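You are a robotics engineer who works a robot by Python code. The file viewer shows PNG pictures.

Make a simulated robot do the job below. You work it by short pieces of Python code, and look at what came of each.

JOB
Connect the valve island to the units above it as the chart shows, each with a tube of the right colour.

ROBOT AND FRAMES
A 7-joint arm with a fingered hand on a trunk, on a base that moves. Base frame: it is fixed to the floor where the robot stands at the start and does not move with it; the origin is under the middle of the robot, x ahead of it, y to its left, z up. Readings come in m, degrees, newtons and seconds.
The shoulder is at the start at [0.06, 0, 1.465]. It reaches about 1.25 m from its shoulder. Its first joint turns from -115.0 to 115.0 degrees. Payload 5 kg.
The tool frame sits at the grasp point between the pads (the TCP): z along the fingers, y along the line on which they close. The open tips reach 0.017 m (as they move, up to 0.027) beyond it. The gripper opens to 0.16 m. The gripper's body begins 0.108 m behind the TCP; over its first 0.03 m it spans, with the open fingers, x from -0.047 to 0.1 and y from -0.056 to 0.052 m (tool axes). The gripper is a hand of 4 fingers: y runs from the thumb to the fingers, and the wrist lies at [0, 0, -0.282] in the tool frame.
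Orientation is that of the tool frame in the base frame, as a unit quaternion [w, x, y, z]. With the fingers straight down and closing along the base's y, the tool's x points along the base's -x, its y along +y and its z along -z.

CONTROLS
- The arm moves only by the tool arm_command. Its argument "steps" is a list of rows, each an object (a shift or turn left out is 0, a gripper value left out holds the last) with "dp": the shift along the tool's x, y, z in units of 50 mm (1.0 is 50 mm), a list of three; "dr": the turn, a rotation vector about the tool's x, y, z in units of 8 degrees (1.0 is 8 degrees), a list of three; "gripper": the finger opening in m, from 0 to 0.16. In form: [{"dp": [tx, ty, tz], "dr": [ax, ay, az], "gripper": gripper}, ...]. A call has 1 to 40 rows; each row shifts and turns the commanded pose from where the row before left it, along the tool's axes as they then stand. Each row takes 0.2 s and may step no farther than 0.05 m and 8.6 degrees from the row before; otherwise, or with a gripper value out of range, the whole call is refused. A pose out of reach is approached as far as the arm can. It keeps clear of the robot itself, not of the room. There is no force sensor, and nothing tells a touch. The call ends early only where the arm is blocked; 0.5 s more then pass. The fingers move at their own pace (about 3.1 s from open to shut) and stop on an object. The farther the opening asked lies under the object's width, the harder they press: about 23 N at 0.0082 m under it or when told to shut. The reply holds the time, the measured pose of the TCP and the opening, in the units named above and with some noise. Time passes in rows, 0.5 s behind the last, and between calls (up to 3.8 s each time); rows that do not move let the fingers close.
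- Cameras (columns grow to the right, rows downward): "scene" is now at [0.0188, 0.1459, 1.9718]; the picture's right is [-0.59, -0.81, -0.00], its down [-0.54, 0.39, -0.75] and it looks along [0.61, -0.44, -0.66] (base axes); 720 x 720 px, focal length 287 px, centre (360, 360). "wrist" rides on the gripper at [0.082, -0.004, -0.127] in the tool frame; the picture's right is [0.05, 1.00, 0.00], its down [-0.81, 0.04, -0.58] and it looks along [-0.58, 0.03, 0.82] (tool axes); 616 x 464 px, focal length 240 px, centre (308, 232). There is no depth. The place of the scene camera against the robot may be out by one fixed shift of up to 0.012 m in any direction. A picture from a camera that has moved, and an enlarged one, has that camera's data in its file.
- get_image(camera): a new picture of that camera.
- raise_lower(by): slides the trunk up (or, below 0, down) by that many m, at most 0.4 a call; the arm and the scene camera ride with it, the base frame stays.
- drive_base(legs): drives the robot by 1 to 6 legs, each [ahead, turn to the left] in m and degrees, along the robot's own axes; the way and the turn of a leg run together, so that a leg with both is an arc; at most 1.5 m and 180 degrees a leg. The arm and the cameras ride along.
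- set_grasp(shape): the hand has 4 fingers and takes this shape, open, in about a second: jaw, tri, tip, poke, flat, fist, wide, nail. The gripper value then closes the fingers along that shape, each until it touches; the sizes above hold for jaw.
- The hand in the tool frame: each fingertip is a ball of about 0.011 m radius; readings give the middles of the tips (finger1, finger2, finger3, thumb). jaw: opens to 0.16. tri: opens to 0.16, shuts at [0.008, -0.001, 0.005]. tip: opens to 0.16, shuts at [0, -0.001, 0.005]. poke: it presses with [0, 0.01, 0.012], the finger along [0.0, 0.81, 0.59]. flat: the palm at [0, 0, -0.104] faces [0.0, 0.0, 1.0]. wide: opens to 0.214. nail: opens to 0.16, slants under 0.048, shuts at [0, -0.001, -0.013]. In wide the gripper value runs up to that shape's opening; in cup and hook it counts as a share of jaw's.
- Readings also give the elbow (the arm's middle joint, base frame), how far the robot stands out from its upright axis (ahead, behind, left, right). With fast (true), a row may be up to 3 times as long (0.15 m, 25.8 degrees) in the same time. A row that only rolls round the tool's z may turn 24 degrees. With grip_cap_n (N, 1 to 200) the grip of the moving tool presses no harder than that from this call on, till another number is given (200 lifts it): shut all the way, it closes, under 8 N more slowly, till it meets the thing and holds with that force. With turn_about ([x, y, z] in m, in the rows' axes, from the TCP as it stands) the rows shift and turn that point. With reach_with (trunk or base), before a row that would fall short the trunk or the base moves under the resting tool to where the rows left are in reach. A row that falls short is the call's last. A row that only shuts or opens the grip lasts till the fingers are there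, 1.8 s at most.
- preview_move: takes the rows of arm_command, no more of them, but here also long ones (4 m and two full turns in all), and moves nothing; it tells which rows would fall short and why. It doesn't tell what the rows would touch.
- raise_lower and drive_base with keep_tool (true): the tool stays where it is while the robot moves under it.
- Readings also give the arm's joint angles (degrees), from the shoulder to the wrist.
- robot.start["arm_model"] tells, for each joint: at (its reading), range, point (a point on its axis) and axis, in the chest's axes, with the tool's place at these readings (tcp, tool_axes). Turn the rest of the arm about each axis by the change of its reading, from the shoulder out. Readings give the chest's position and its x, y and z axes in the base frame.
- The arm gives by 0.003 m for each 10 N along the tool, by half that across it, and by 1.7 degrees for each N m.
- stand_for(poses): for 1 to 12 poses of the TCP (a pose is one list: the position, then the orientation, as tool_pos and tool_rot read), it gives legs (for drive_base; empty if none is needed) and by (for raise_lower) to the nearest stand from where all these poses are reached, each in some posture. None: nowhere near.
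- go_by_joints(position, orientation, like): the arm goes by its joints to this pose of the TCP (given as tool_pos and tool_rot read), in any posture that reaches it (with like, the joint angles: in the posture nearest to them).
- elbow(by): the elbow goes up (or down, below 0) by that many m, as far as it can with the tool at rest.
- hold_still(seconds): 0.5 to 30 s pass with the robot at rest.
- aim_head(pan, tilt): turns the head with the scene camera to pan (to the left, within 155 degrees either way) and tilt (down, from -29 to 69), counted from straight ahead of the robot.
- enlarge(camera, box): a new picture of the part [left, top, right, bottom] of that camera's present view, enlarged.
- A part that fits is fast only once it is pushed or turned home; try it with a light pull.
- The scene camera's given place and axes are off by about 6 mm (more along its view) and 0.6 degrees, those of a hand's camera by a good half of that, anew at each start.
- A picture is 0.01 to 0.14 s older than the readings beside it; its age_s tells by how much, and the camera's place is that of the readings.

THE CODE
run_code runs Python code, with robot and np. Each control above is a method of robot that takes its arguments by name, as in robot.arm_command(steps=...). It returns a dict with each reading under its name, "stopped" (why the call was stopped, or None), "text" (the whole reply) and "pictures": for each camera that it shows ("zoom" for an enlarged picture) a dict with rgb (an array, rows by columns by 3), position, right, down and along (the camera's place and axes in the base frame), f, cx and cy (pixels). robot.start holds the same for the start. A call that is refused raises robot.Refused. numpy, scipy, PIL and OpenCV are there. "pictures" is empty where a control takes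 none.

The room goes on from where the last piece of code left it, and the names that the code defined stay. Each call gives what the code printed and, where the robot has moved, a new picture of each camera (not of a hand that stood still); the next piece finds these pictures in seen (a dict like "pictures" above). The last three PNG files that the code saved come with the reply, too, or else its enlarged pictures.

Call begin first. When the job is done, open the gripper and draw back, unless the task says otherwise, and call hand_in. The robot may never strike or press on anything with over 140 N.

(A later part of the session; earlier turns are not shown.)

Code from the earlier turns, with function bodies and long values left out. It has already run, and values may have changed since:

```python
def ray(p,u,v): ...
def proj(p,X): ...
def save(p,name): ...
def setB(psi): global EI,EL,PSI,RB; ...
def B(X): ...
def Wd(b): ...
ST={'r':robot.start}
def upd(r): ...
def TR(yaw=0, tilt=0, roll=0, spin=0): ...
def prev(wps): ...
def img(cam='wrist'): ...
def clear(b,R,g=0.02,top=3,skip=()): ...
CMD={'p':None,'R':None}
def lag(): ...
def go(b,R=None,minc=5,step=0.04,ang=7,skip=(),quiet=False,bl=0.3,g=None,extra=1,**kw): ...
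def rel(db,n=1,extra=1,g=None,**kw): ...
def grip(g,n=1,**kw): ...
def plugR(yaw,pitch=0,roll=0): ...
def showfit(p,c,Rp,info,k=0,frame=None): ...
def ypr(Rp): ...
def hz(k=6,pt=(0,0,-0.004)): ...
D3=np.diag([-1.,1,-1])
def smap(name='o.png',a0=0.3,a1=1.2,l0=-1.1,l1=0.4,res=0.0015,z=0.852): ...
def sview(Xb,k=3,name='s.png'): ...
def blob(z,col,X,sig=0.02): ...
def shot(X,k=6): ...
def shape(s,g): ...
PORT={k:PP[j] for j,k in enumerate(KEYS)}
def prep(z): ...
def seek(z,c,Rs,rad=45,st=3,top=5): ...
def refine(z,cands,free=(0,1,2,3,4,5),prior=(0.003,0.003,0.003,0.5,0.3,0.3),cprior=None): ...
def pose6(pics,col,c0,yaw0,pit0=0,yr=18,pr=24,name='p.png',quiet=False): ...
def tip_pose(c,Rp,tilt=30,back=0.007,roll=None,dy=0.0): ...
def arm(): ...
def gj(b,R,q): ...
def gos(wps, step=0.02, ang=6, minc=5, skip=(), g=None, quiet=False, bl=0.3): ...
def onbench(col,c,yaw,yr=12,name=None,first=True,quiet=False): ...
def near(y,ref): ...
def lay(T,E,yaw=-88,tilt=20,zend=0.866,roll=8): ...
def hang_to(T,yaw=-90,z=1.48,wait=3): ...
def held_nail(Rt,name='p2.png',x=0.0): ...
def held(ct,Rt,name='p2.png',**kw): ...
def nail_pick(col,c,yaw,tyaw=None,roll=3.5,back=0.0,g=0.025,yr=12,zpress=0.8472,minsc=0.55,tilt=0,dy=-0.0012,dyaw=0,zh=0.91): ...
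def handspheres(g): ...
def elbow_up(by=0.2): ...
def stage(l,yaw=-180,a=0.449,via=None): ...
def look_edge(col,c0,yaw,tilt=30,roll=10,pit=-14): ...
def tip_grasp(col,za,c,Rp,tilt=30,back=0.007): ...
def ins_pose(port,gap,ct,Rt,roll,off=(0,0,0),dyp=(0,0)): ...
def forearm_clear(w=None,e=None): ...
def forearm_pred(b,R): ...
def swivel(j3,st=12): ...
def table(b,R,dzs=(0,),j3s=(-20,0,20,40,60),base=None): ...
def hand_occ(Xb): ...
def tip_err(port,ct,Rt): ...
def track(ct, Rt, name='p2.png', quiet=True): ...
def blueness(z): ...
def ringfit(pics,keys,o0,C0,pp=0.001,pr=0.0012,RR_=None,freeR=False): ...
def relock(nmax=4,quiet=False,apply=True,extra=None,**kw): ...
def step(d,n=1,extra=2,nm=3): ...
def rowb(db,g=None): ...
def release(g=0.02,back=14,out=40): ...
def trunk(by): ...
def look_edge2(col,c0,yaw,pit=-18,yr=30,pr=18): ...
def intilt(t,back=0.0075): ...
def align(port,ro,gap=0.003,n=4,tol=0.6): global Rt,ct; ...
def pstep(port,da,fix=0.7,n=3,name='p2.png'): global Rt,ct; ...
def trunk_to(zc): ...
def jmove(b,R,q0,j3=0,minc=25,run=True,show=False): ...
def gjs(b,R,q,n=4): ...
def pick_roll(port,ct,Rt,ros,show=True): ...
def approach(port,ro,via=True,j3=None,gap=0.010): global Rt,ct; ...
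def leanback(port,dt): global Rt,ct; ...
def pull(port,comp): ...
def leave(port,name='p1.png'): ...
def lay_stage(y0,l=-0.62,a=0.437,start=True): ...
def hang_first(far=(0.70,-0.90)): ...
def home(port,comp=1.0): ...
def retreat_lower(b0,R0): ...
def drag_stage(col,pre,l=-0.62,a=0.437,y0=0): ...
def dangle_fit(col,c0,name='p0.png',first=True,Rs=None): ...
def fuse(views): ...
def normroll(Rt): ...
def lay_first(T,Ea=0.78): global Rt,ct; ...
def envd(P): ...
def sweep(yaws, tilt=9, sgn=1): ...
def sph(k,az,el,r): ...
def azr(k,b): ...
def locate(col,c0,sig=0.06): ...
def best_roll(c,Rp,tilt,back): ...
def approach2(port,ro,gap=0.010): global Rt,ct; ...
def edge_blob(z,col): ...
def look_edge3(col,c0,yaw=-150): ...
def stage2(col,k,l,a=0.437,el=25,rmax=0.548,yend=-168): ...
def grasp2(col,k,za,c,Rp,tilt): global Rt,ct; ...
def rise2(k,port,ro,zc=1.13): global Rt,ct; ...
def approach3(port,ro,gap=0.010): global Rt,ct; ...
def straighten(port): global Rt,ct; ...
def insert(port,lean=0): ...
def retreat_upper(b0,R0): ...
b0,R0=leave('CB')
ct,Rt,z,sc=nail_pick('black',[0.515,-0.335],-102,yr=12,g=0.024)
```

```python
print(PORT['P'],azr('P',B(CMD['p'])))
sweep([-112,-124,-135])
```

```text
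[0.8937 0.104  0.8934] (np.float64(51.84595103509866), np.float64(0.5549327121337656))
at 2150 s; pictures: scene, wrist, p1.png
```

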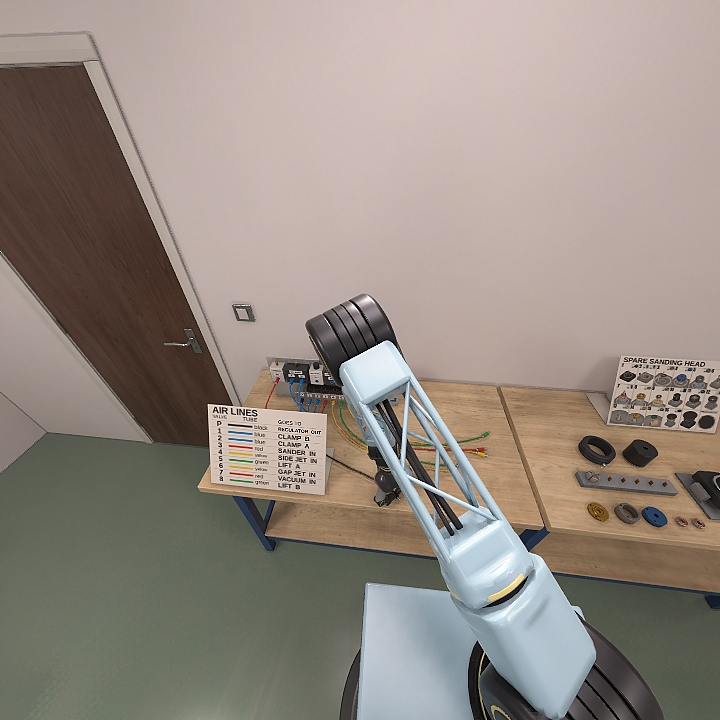

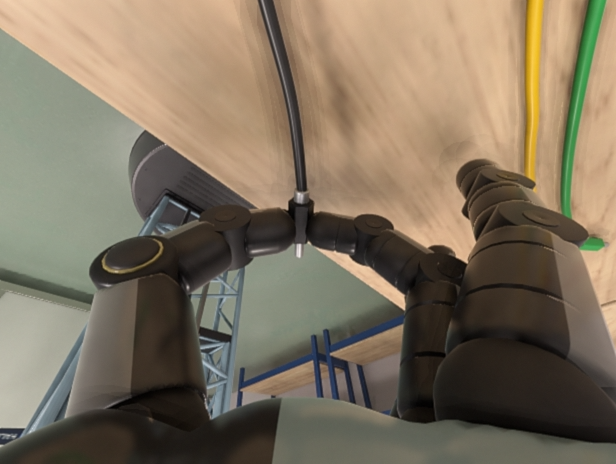

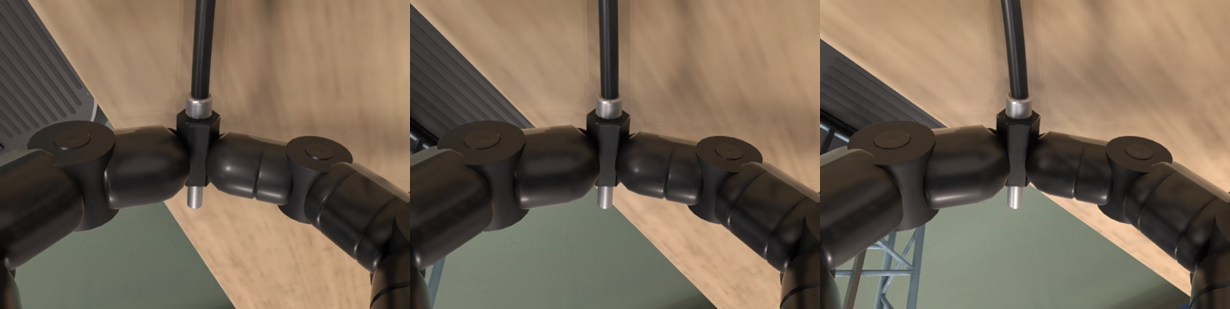

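```python
def stage3(k,l,a=0.437,el=25,rmax=0.548,yend=-168):
    az0,r0=azr(k,B(CMD['p']));az1,r1=azr(k,[a,l,0.858]);r0=min(r0,rmax);print('az',az0,az1,'r',r0,r1)
    y0=ypr(RB.T@CMD['R']@D3)[0];y0=near(y0,-130);rm=min((r0+r1)/2+0.01,rmax);tl=min(22,el+5)
    wps=[(sph(k,az0,el*0.5,r0),TR(y0,min(15,tl),3)),(sph(k,az0*0.9+az1*0.1,el,r0),TR(-180+az0*0.9,tl,0)),(sph(k,(az0+az1)/2,el,r0),TR(-180+(az0+az1)/2*0.8,tl,0)),
         (sph(k,az1,el*0.85,rm),TR(-180+az1*0.6,min(15,tl),0)),(sph(k,az1,el*0.35,min(r1+0.01,rmax)),TR(0.5*(-180+az1*0.5+yend),8,5)),([a+0.002,l,0.895],TR(yend,0,11)),([a,l,0.858],TR(yend,0,12))]
    gos(wps,step=0.015,ang=5,minc=1)
    if np.linalg.norm(lag()[0])>5: raise Exception('lag')
    save(hz(1.5),'p1.png')
    grip(0.03,1,grip_cap_n=200);rel([0,0,0.07],n=3,extra=0)
    return np.array([a-0.002,l-0.01,0.84]),-180+az1*0.85
c0,yw=stage3('P',-0.24,el=8)
go([c0[0]+0.005,c0[1],0.94],TR(yw-15,0,5),quiet=True)
shape('tip',0.026);upd(robot.hold_still(seconds=0.5))
z1=shot(c0+[0,0,-0.01],2.5);save(z1,'p0.png');print(edge_blob(z1,'black'),c0,yw)
```

```text
az 50.680123403536086 39.00614239396646 r 0.548 0.5476184892939605
at [ 0.437 -0.24   0.858] lag [0.2 0.3 0.8] [ 0.21 -0.16 -0.17] J [-56.1, 59.1, -17.6, 125.1, 54.6, 6.6, 70.4] elbow z 1.58 clr ('f1/bench', 15.5)
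(np.float64(538.0793357933579), np.float64(457.7509225092251), np.float32(38.984493)) [ 0.435 -0.25   0.84 ] -146.8447789651285
at 2165 s; pictures: scene, wrist, p1.png, p0.png
```

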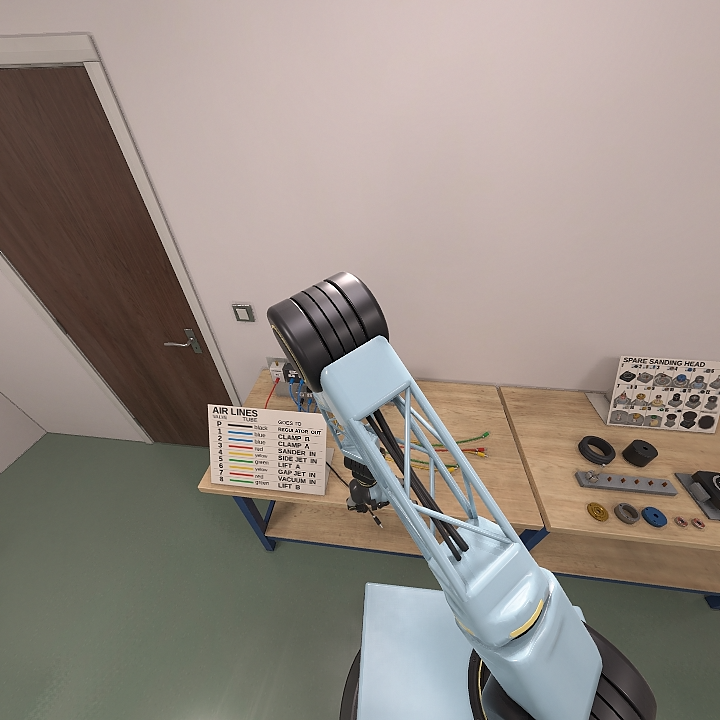

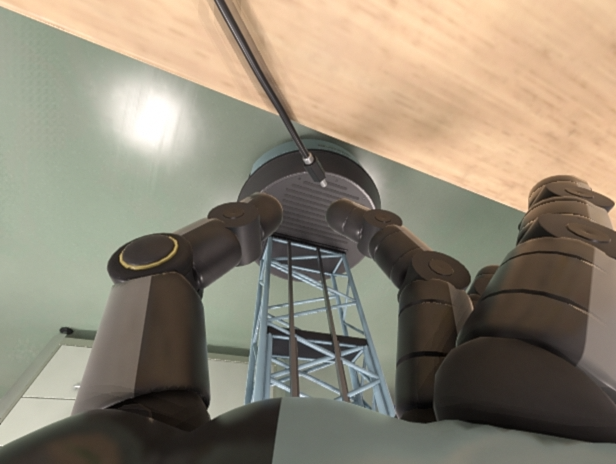

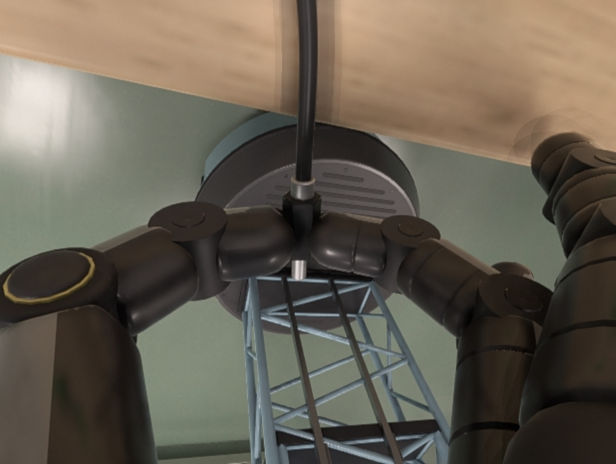

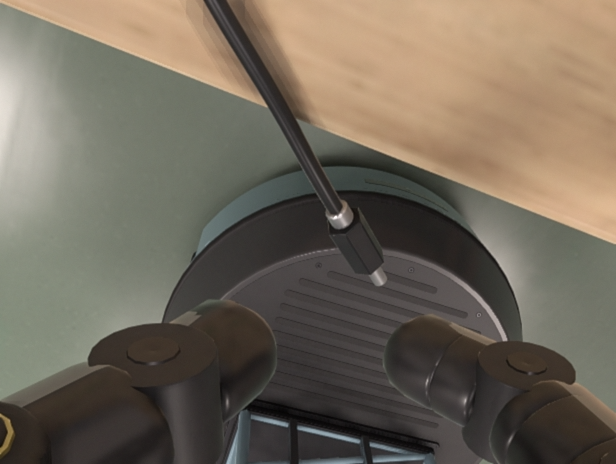

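```python
o1,d1=ray(z1,357,240);c1=B(o1+d1*(0.840-o1[2])/d1[2]);print(c1)
zA=shot(c1,6)
Rs=[plugR(y,p,r) for y in np.arange(-150,-109,6) for p in np.arange(-40,1,6) for r in (-20,0,20)]
s,cA,RA,info=refine(zA,seek(zA,c1,Rs));print(s,cA,ypr(RA));showfit(zA,cA,RA,info).save('p0.png');save(zA,'p1.png')
```

```text
[ 0.4416 -0.2672  0.84  ]
0.7765808 [ 0.4399 -0.2681  0.8366] [-130.2  -22.6  -20. ]
at 2165 s; pictures: p0.png, p1.png
```

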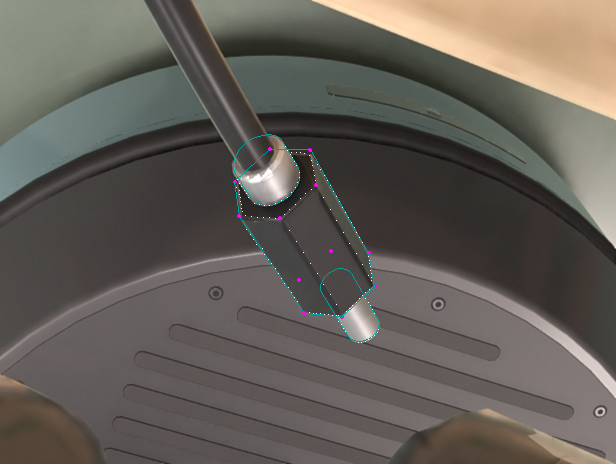

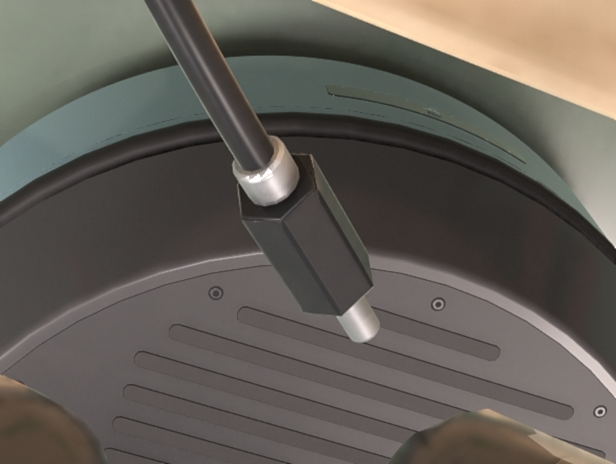

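```python
if '_blob0' not in globals(): _blob0=blob
def blob(z,col,X,sig=0.02):
    if col=='seed': return tuple(proj(z,Wd(X))[:2])
    return _blob0(z,col,X,sig)
y,p,r=ypr(RA)
R=TR(y-5,max(-10,20+p),10);go(cA+[0,0,0.005]-0.09*B(R[:,2]),R,quiet=True);upd(robot.hold_still(seconds=0.5))
za=shot(cA);c,Rp,s=pose6([zA,za],'seed',cA,y,p,yr=6,pr=6,name='p0.png')
for tl in (26,28,30):
    try:
        ro=best_roll(c,Rp,tl,0.007);b,R=tip_pose(c,Rp,tl,0.007,ro);print(tl,ro,clear(b,R,0.026,2))
    except Exception as e: print(tl,e)
```

```text
view [ 0.4392 -0.2688  0.8344] [-130.3  -22.2  -19.1] score 0.75
  view [ 0.4387 -0.2676  0.8345] [-130.4  -22.1  -17.6] score 0.77
pose [ 0.4386 -0.2677  0.8342] [-130.4  -22.1  -17.6]
26 18 [('f2/bench', 4.1), ('f1/bench', 31.7)]
28 18 [('f2/bench', 3.9), ('f1/bench', 30.6)]
30 21 [('f2/bench', 5.2), ('f1/bench', 35.3)]
at 2167 s; pictures: scene, wrist, p0.png
```

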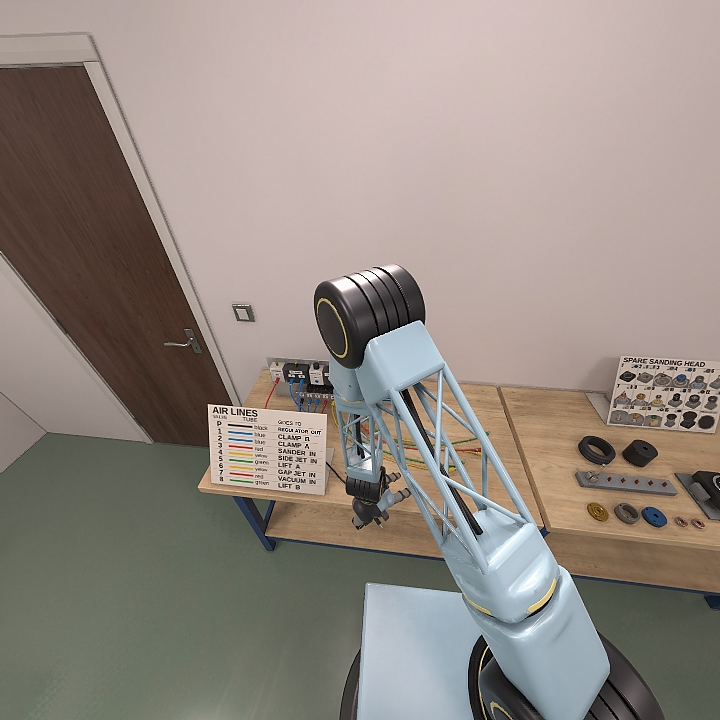

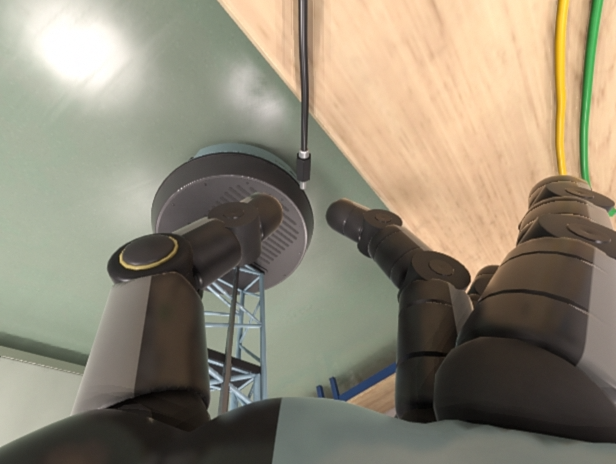

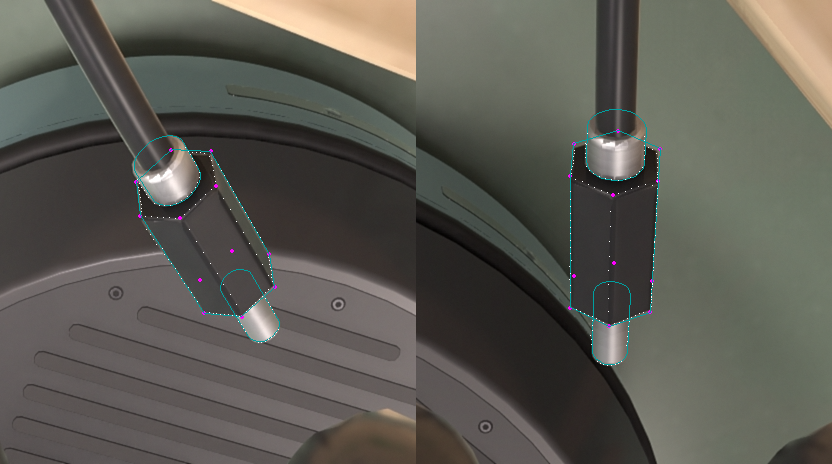

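```python
grasp2('seed','P',za,c,Rp,30)
```

```text
roll 21 [('f2/bench', 5.2), ('f1/bench', 35.3)] ('chart', 173.9) every row is in reach
fingertips at the last pose, as now be
at [ 0.4337 -0.2412  0.9031] lag [ 0.6 -0.9 -0.4] [ 0.37  0.13 -0.05] J [-76.5, 61.5, -34.7, 126.7, 57.1, 16.0, 48.3] clr ('f2/bench', 52.3)
('chart', 211.3)
plug [ 0.4387 -0.2692  0.8339] [-130.2  -22.6  -20.7] score 0.78 roll 21
before closing [-7.  -1.   0.1] score 0.79
opening 0.0109 0.0097
held rel [ -1.9 -28.5  22.9] pinch in plug [-6.5  0.8 -0.1] world [ 0.4384 -0.2681  0.8687] [-132.4  -21.8   43.9] score 0.68
radius 0.5578540416989128
at [ 0.5115 -0.2139  1.0845] lag [ 0.6  1.  -0.1] [-0.18  0.27  0.29] J [-67.0, 42.8, -43.1, 118.2, 35.3, 43.9, 37.1] elbow z 1.70 clr ('f2/bench', 31.3)
('chart', 250.2)
at 2179 s; pictures: scene, wrist, p0.png, p1.png, p2.png
```

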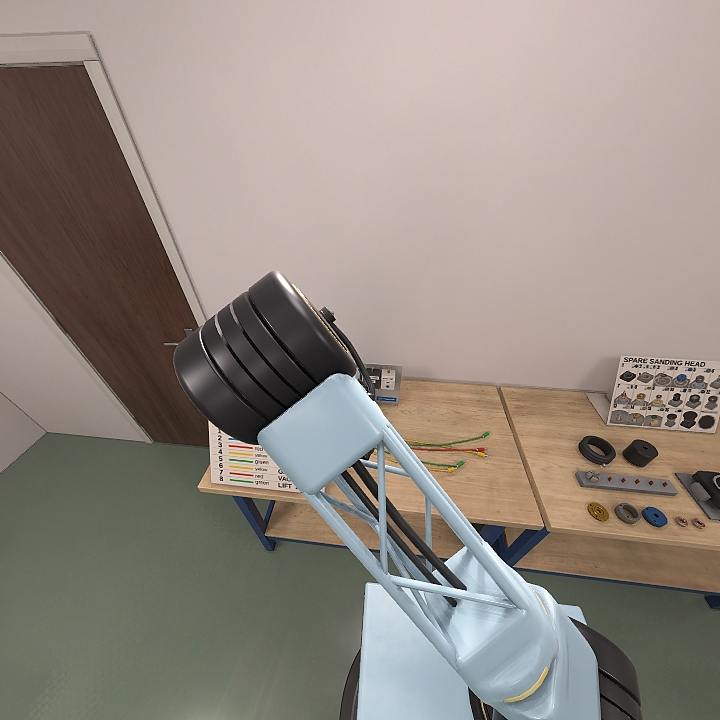

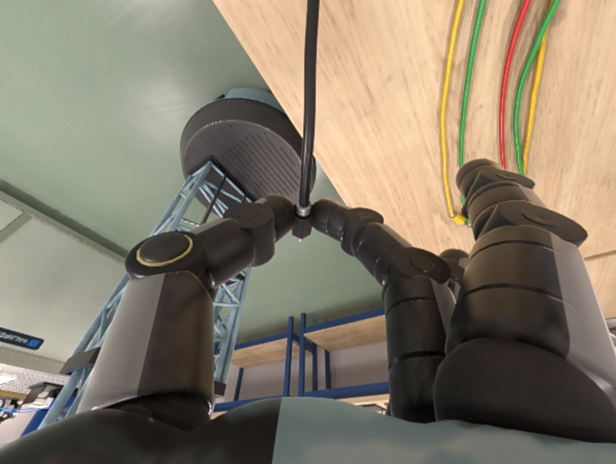

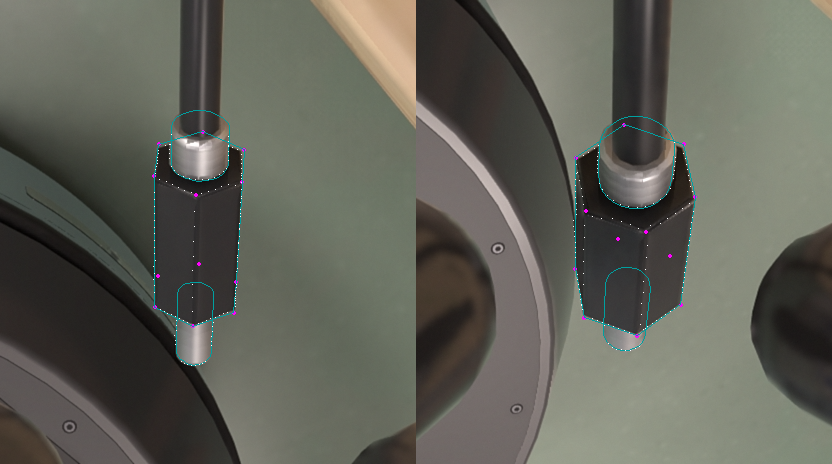

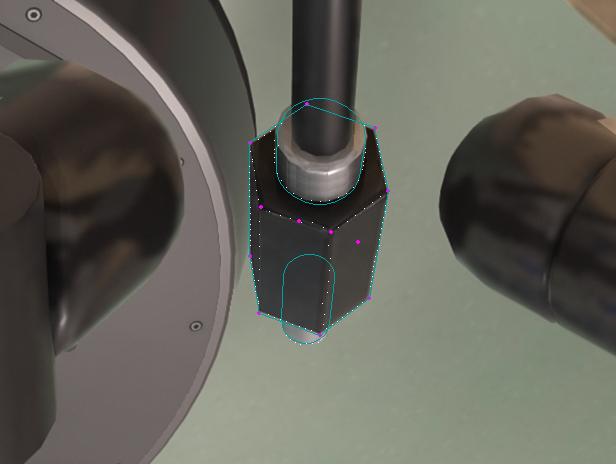

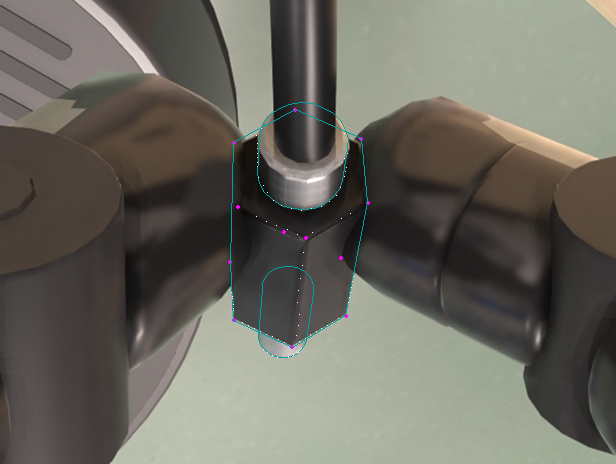

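```python
RO=pick_roll('REG',ct,Rt,range(36,68,4))[0];print(RO)
l=0.07
gos([(np.array([0.60,l-0.27,1.20]),TR(-115,28,0)),(np.array([0.72,l-0.18,1.255]),TR(-65,34,0)),(np.array([0.785,l-0.09,1.24]),TR(-10,30,0))],step=0.015,ang=5,minc=15)
ct,Rt,z,sc=held(ct,Rt,'p2.png',pr=6,yr=4,rr=(-10,0,10),rad=30);Rt=normroll(Rt)
trunk_to(1.13);swivel(0)
z=sview([0.8,0,1.05],2.5,'s0.png')
```

```text
36 [('f3/nip', 0.1), ('f3/units', 8.9)] [('f3/units', 19.6)]
40 [('f3/nip', 2.0), ('f3/units', 14.1)] [('f3/units', 23.2)]
44 [('f3/nip', 6.8), ('f3/units', 18.9)] [('f3/units', 26.9)]
48 [('f3/nip', 13.2), ('f3/units', 23.3)] [('f3/units', 30.4)]
52 [('f3/nip', 15.0), ('f2/nip', 24.0)] [('th/units', 32.4)]
56 [('f3/nip', 14.1), ('f2/nip', 23.6)] [('f3/nip', 31.5)]
60 [('f3/nip', 14.2), ('f2/nip', 23.3)] [('f3/nip', 29.7)]
64 [('f3/nip', 14.0), ('f2/nip', 23.1)] [('f3/nip', 27.8)]
52
at [ 0.785 -0.02   1.24 ] lag [ 2.   1.2 -0.1] [0.12 0.16 0.03] J [-56.1, 43.1, -26.1, 84.4, -8.5, 35.9, -33.6] elbow z 1.70 clr ('cam/chart', 92.9)
held rel [ -2.2 -26.   21.8] pinch in plug [-6.6  0.9  0.2] world [ 0.7939 -0.0231  1.235 ] [-12.    3.9  23. ] score 0.73
trunk None chest z 1.128 lag [-1.   1.4  0. ]
J [-55.4, 33.7, -27.1, 69.5, -7.2, 58.4, -41.3] elbow [ 0.2543 -0.2409  1.5241]
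J [-41.1, 31.8, -3.0, 69.4, -23.9, 60.8, -31.7] elbow [ 0.2886 -0.288   1.5305]
(array([ 1. , -0.7, -0.8]), array([ 0.1 , -0.02,  0.01])) ('chart', 315.4)
at 2193 s; pictures: scene, wrist, p2.png, s0.png
```

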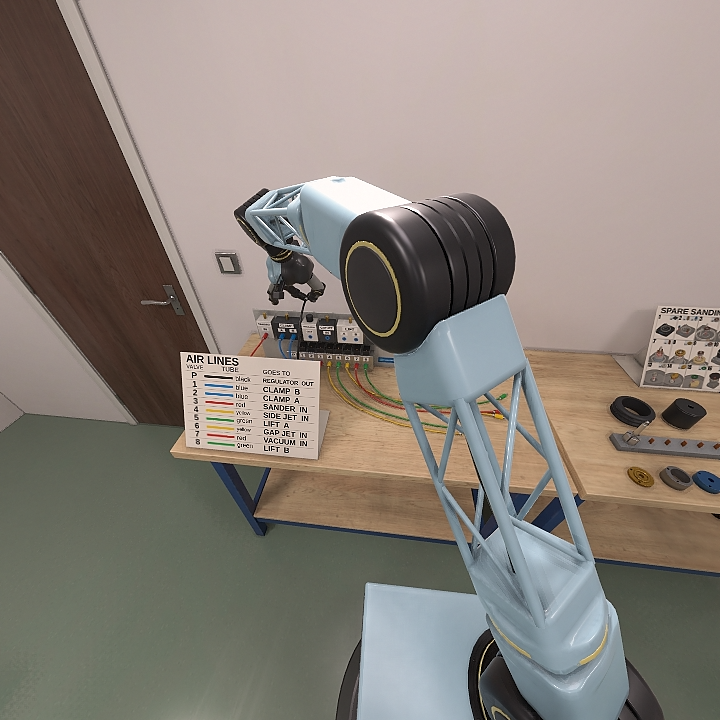

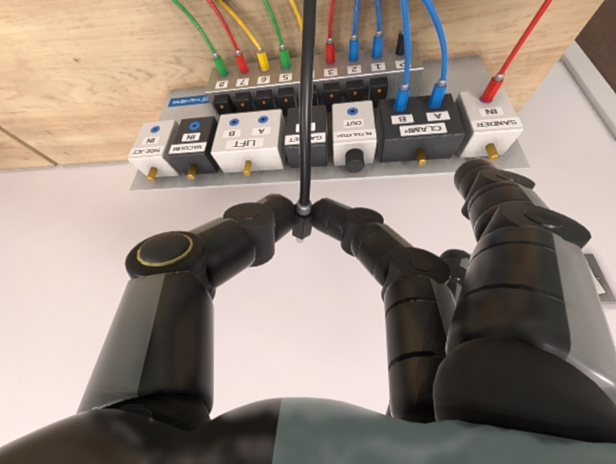

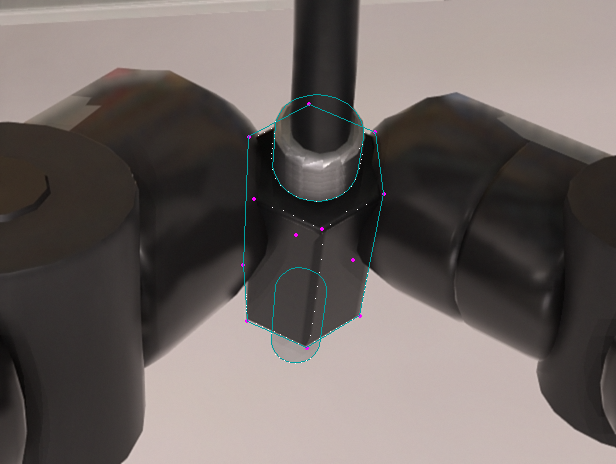

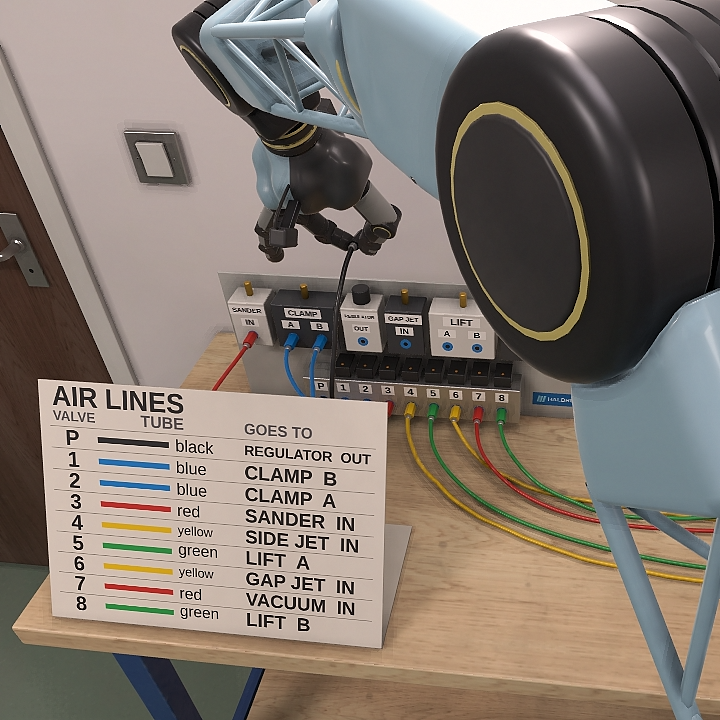

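```python
RO=50;port='REG'
b,R=ins_pose(port,0.01,ct,Rt,RO)
gos([(np.array([0.80,b[1]-0.05,1.21]),R)],step=0.012,ang=4,minc=15);print(forearm_clear())
approach3(port,RO);ok=align(port,RO,n=5);print(ok)
z=sview([0.8,0.0,1.0],3,'s0.png')
```

```text
at [ 0.8    -0.0285  1.21  ] lag [-0.5 -1.1 -0.9] [-0.06  0.11 -0.47] J [11.0, 30.9, 46.5, 96.3, 24.8, 14.6, -78.8] elbow z 1.54 clr ('cam/chart', 115.0)
('chart', 254.2)
(('chart', 151.3), array([  6.,  44.,  45.,  92.,  22.,  10., -83.]))
at [0.835  0.0109 1.09  ] lag [-0.1  0.3  0.5] [-0.18  0.18 -0.09] J [5.8, 44.4, 44.6, 91.3, 20.4, 10.5, -81.3] elbow z 1.47 clr ('th/units', 43.9)
rings {'REG': 35, 'CB': 20, 'LA': 49, 'CA': 16, 'SAN': 15, 'LB': 60} hand off by [-0.4 -0.8  0.6] [-0.11  0.1   0.01] dR 0.03
held rel [ -2.1 -23.3  22. ] pinch in plug [-7.2  1.   1.1] world [0.8434 0.014  1.0853] [-0.  -0.3 71.9] score 0.77
('chart', 152.5) (('chart', 106.0), array([  5.,  52.,  46.,  90.,  18.,   5., -84.]))
at [0.8477 0.0206 1.0191] lag [-1.2  1.5 -1.7] [ 0.05 -0.14 -0.1 ] J [5.3, 51.9, 45.6, 90.4, 17.5, 5.2, -83.7] clr ('th/units', 31.0)
align REG dev [-1.4  0.6 -1.5] tip [-11.19   0.83  -1.95] [ 0.3 -0.6] rel [ -2.4 -24.   23.1] sc 0.73 ('chart', 103.9)
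align REG dev [0.4 0.8 0.3] tip [-2.44  0.77  0.36] [ 0.3 -0.7] rel [ -2.5 -24.1  20.9] sc 0.71 ('chart', 109.0)
align REG dev [ 0.9 -0.1 -1.1] tip [-2.18 -0.05 -1.2 ] [ 0.4 -0.9] rel [ -2.5 -24.2  20.7] sc 0.73 ('chart', 109.0)
align REG dev [-0.  -0.9  0.3] tip [-2.96 -0.88  0.26] [ 0.4 -0.9] rel [ -2.6 -24.3  20.7] sc 0.72 ('chart', 109.7)
align REG dev [-0.9  0.7  0.7] tip [-3.82  0.77  0.51] [ 0.4 -1. ] rel [ -2.7 -24.3  21.2] sc 0.70 ('chart', 108.5)
False
at 2206 s; pictures: scene, wrist, p2.png, s0.png
```

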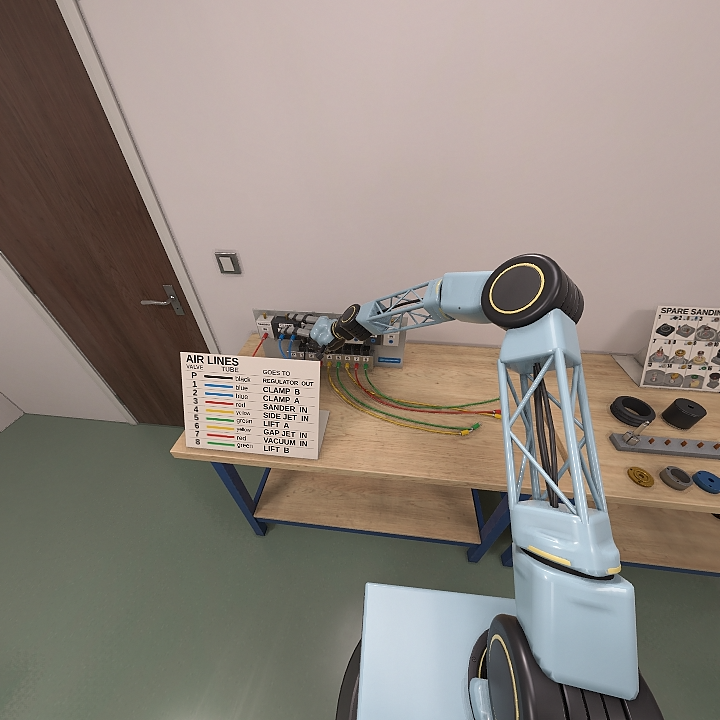

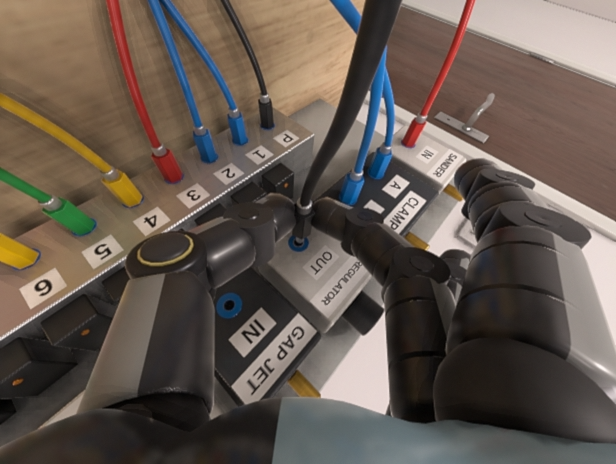

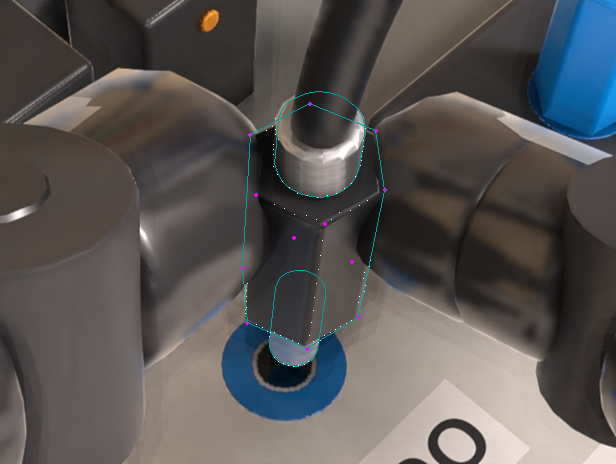

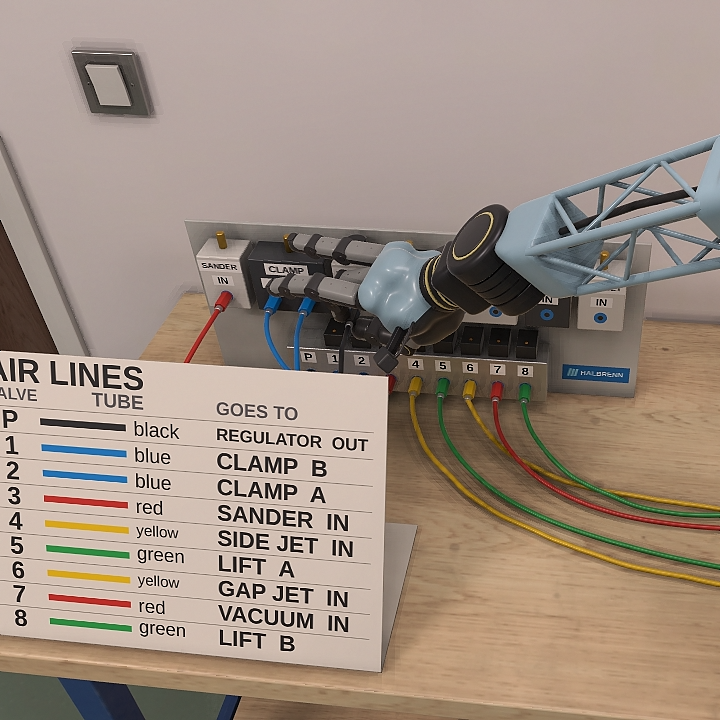

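```python
insert('REG')
```

```text
push 8.0 dev [ 0.4 -0.1 -0.4] tip [ 4.52  0.58 -0.39] [ 1.2 -1.3] rel [ -2.4 -25.1  21. ] pinch [-7.6  0.9  1.2] sc 0.74 op 0.0089
push 5.5 dev [-1.4 -0.1 -0. ] tip [ 8.47  0.13 -0.55] [ 0.9 -1.5] rel [ -2.7 -24.9  22.2] pinch [-7.5  1.1  1.2] sc 0.71 op 0.0089
push 3.0 dev [-1.5  0.4 -0.3] tip [10.05  0.22 -0.75] [ 0.  -1.4] rel [ -3.3 -24.1  21.6] pinch [-7.6  1.1  1.5] sc 0.68 op 0.009
push 3.0 dev [-1.5  0.3  0.2] tip [11.62  0.47 -0.96] [-0.3 -1.8] rel [ -3.8 -23.9  21.7] pinch [-7.7  1.2  1.7] sc 0.73 op 0.009
push 3.0 dev [ 0.7 -0.1 -0.2] tip [15.21  0.76 -0.81] [ 0.4 -1.5] rel [ -3.  -24.4  21. ] pinch [-7.6  1.   1.7] sc 0.65 op 0.0093
push 2.0 dev [-1.2  0.5 -0.4] tip [15.83  0.67 -0.92] [-0.6 -1. ] rel [ -3.2 -23.1  21.5] pinch [-7.5  1.1  1.7] sc 0.64 op 0.0093
home True click True compression 4.8 [-0.0297, 0.1056, 0.0] [('th/units', 5.4), ('f2/units', 6.7)]
push -4.8 dev [ 4.2 -0.4  0. ] tip [15.33  0.51 -0.61] [-0.  -0.7] rel [ -2.7 -23.7  21.4] pinch [-7.5  1.   1.5] sc 0.65 op 0.0093
push -3.0 dev [ 2.5 -0.6  0.1] tip [14.75 -1.05  0.66] [-0.9  0.7] rel [ -2.1 -22.3  21.7] pinch [-7.3  0.8  0.9] sc 0.68 op 0.0092
pull: hand moved 1.1 of 7.8
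LATCHED REG
at 2215 s; pictures: scene, wrist, p1.png, p2.png
```

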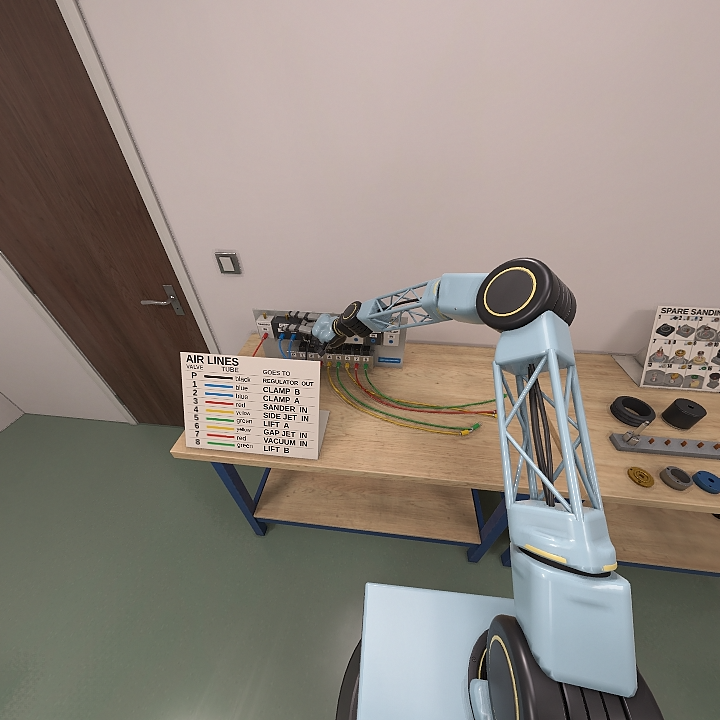

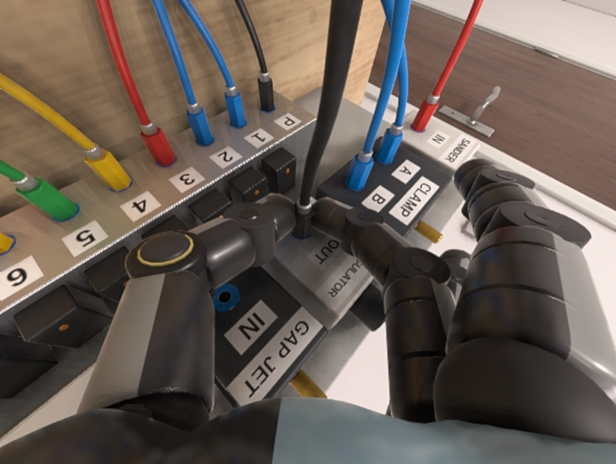

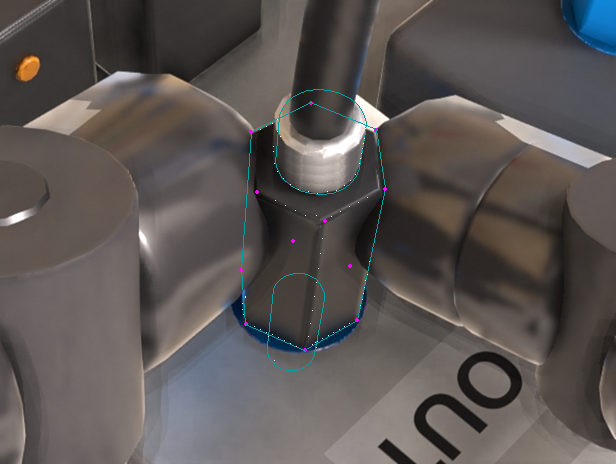

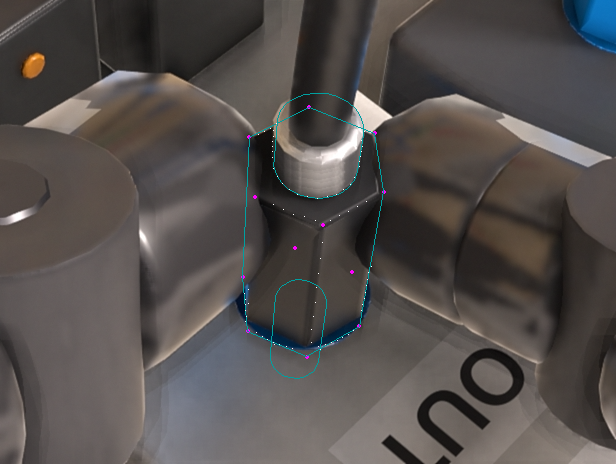

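```python
b0,R0=leave('REG')
z=sview([0.78,0.0,1.03],6,'s0.png')
```

```text
[[0.0293, 0.1221, -0.0128], [-0.0007, 0.02, 0.0056], [-0.0305, 0.1246, -0.0154], [-0.0003, -0.0231, 0.0034]] (array([-1.4,  1.4,  0.9]), array([ 0.02, -0.01,  0.01]))
rings {'REG': 35, 'CB': 10, 'GAP': 4, 'CA': 12, 'SAN': 17, '3': 28, '4': 26, '2': 31, '1': 17} hand off by [-1.1  0.1  0.1] [ 0.06  0.03 -0.03] dR 0.02
at 2217 s; pictures: scene, wrist, p1.png, s0.png
```

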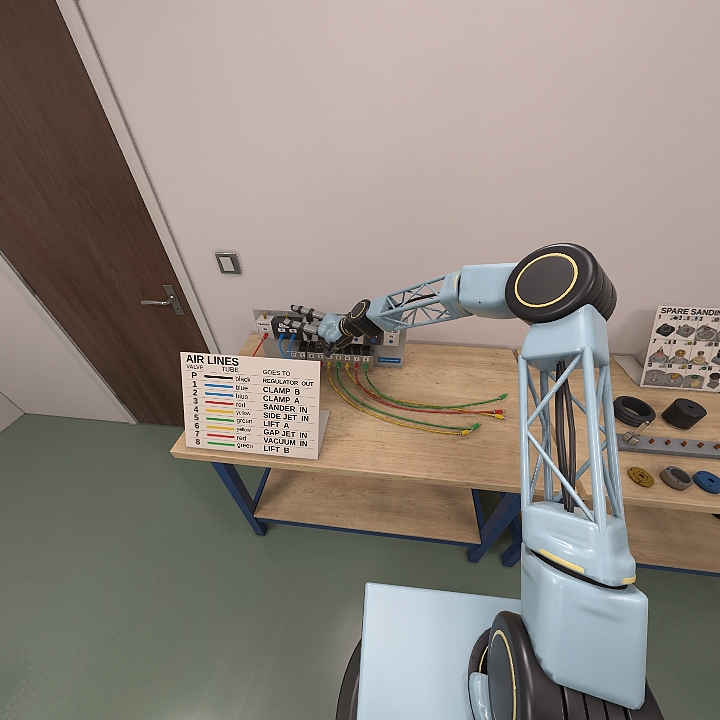

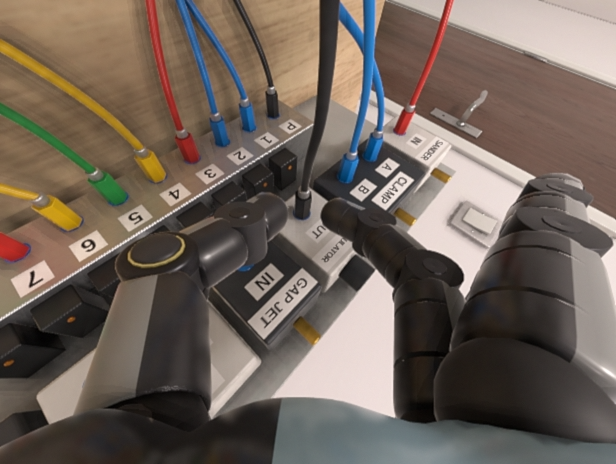

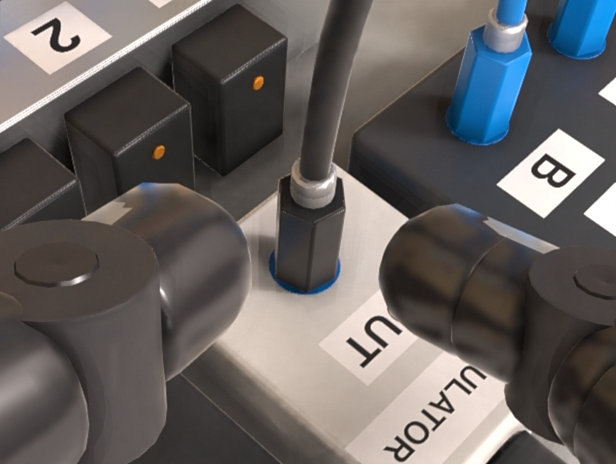

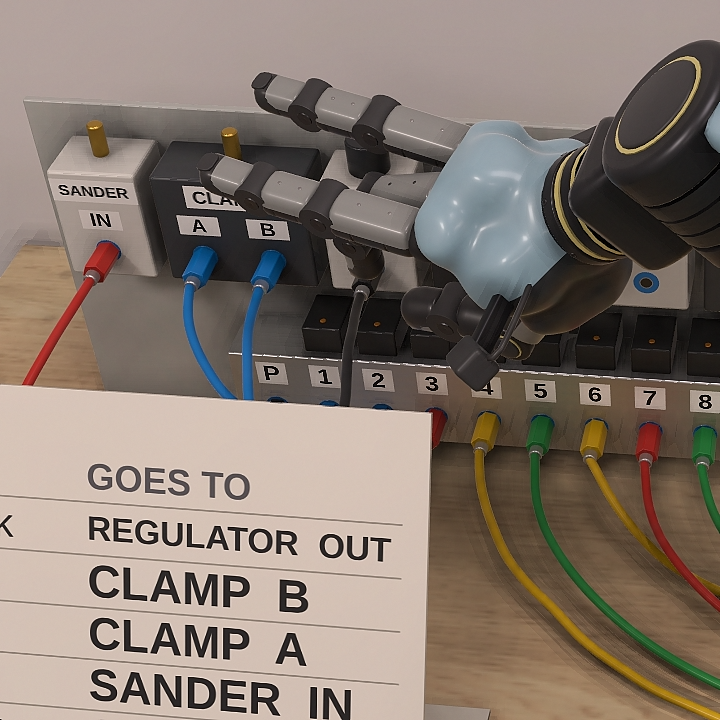

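```python
retreat_upper(b0,R0)
save(img('wrist'),'p0.png')
z=sview([0.76,-0.40,0.85],4,'s0.png')
save(shot(np.array([0.77,-0.27,0.85]),2.5),'p1.png')
```

```text
trunk None chest z 1.357 lag [ 1.4 -0.9 -0.7]
J [-1.2, 39.0, 23.2, 93.8, -18.4, 51.0, -57.8] elbow [ 0.4141 -0.4551  1.7206]
at 2226 s; pictures: scene, wrist, p0.png, s0.png, p1.png
```

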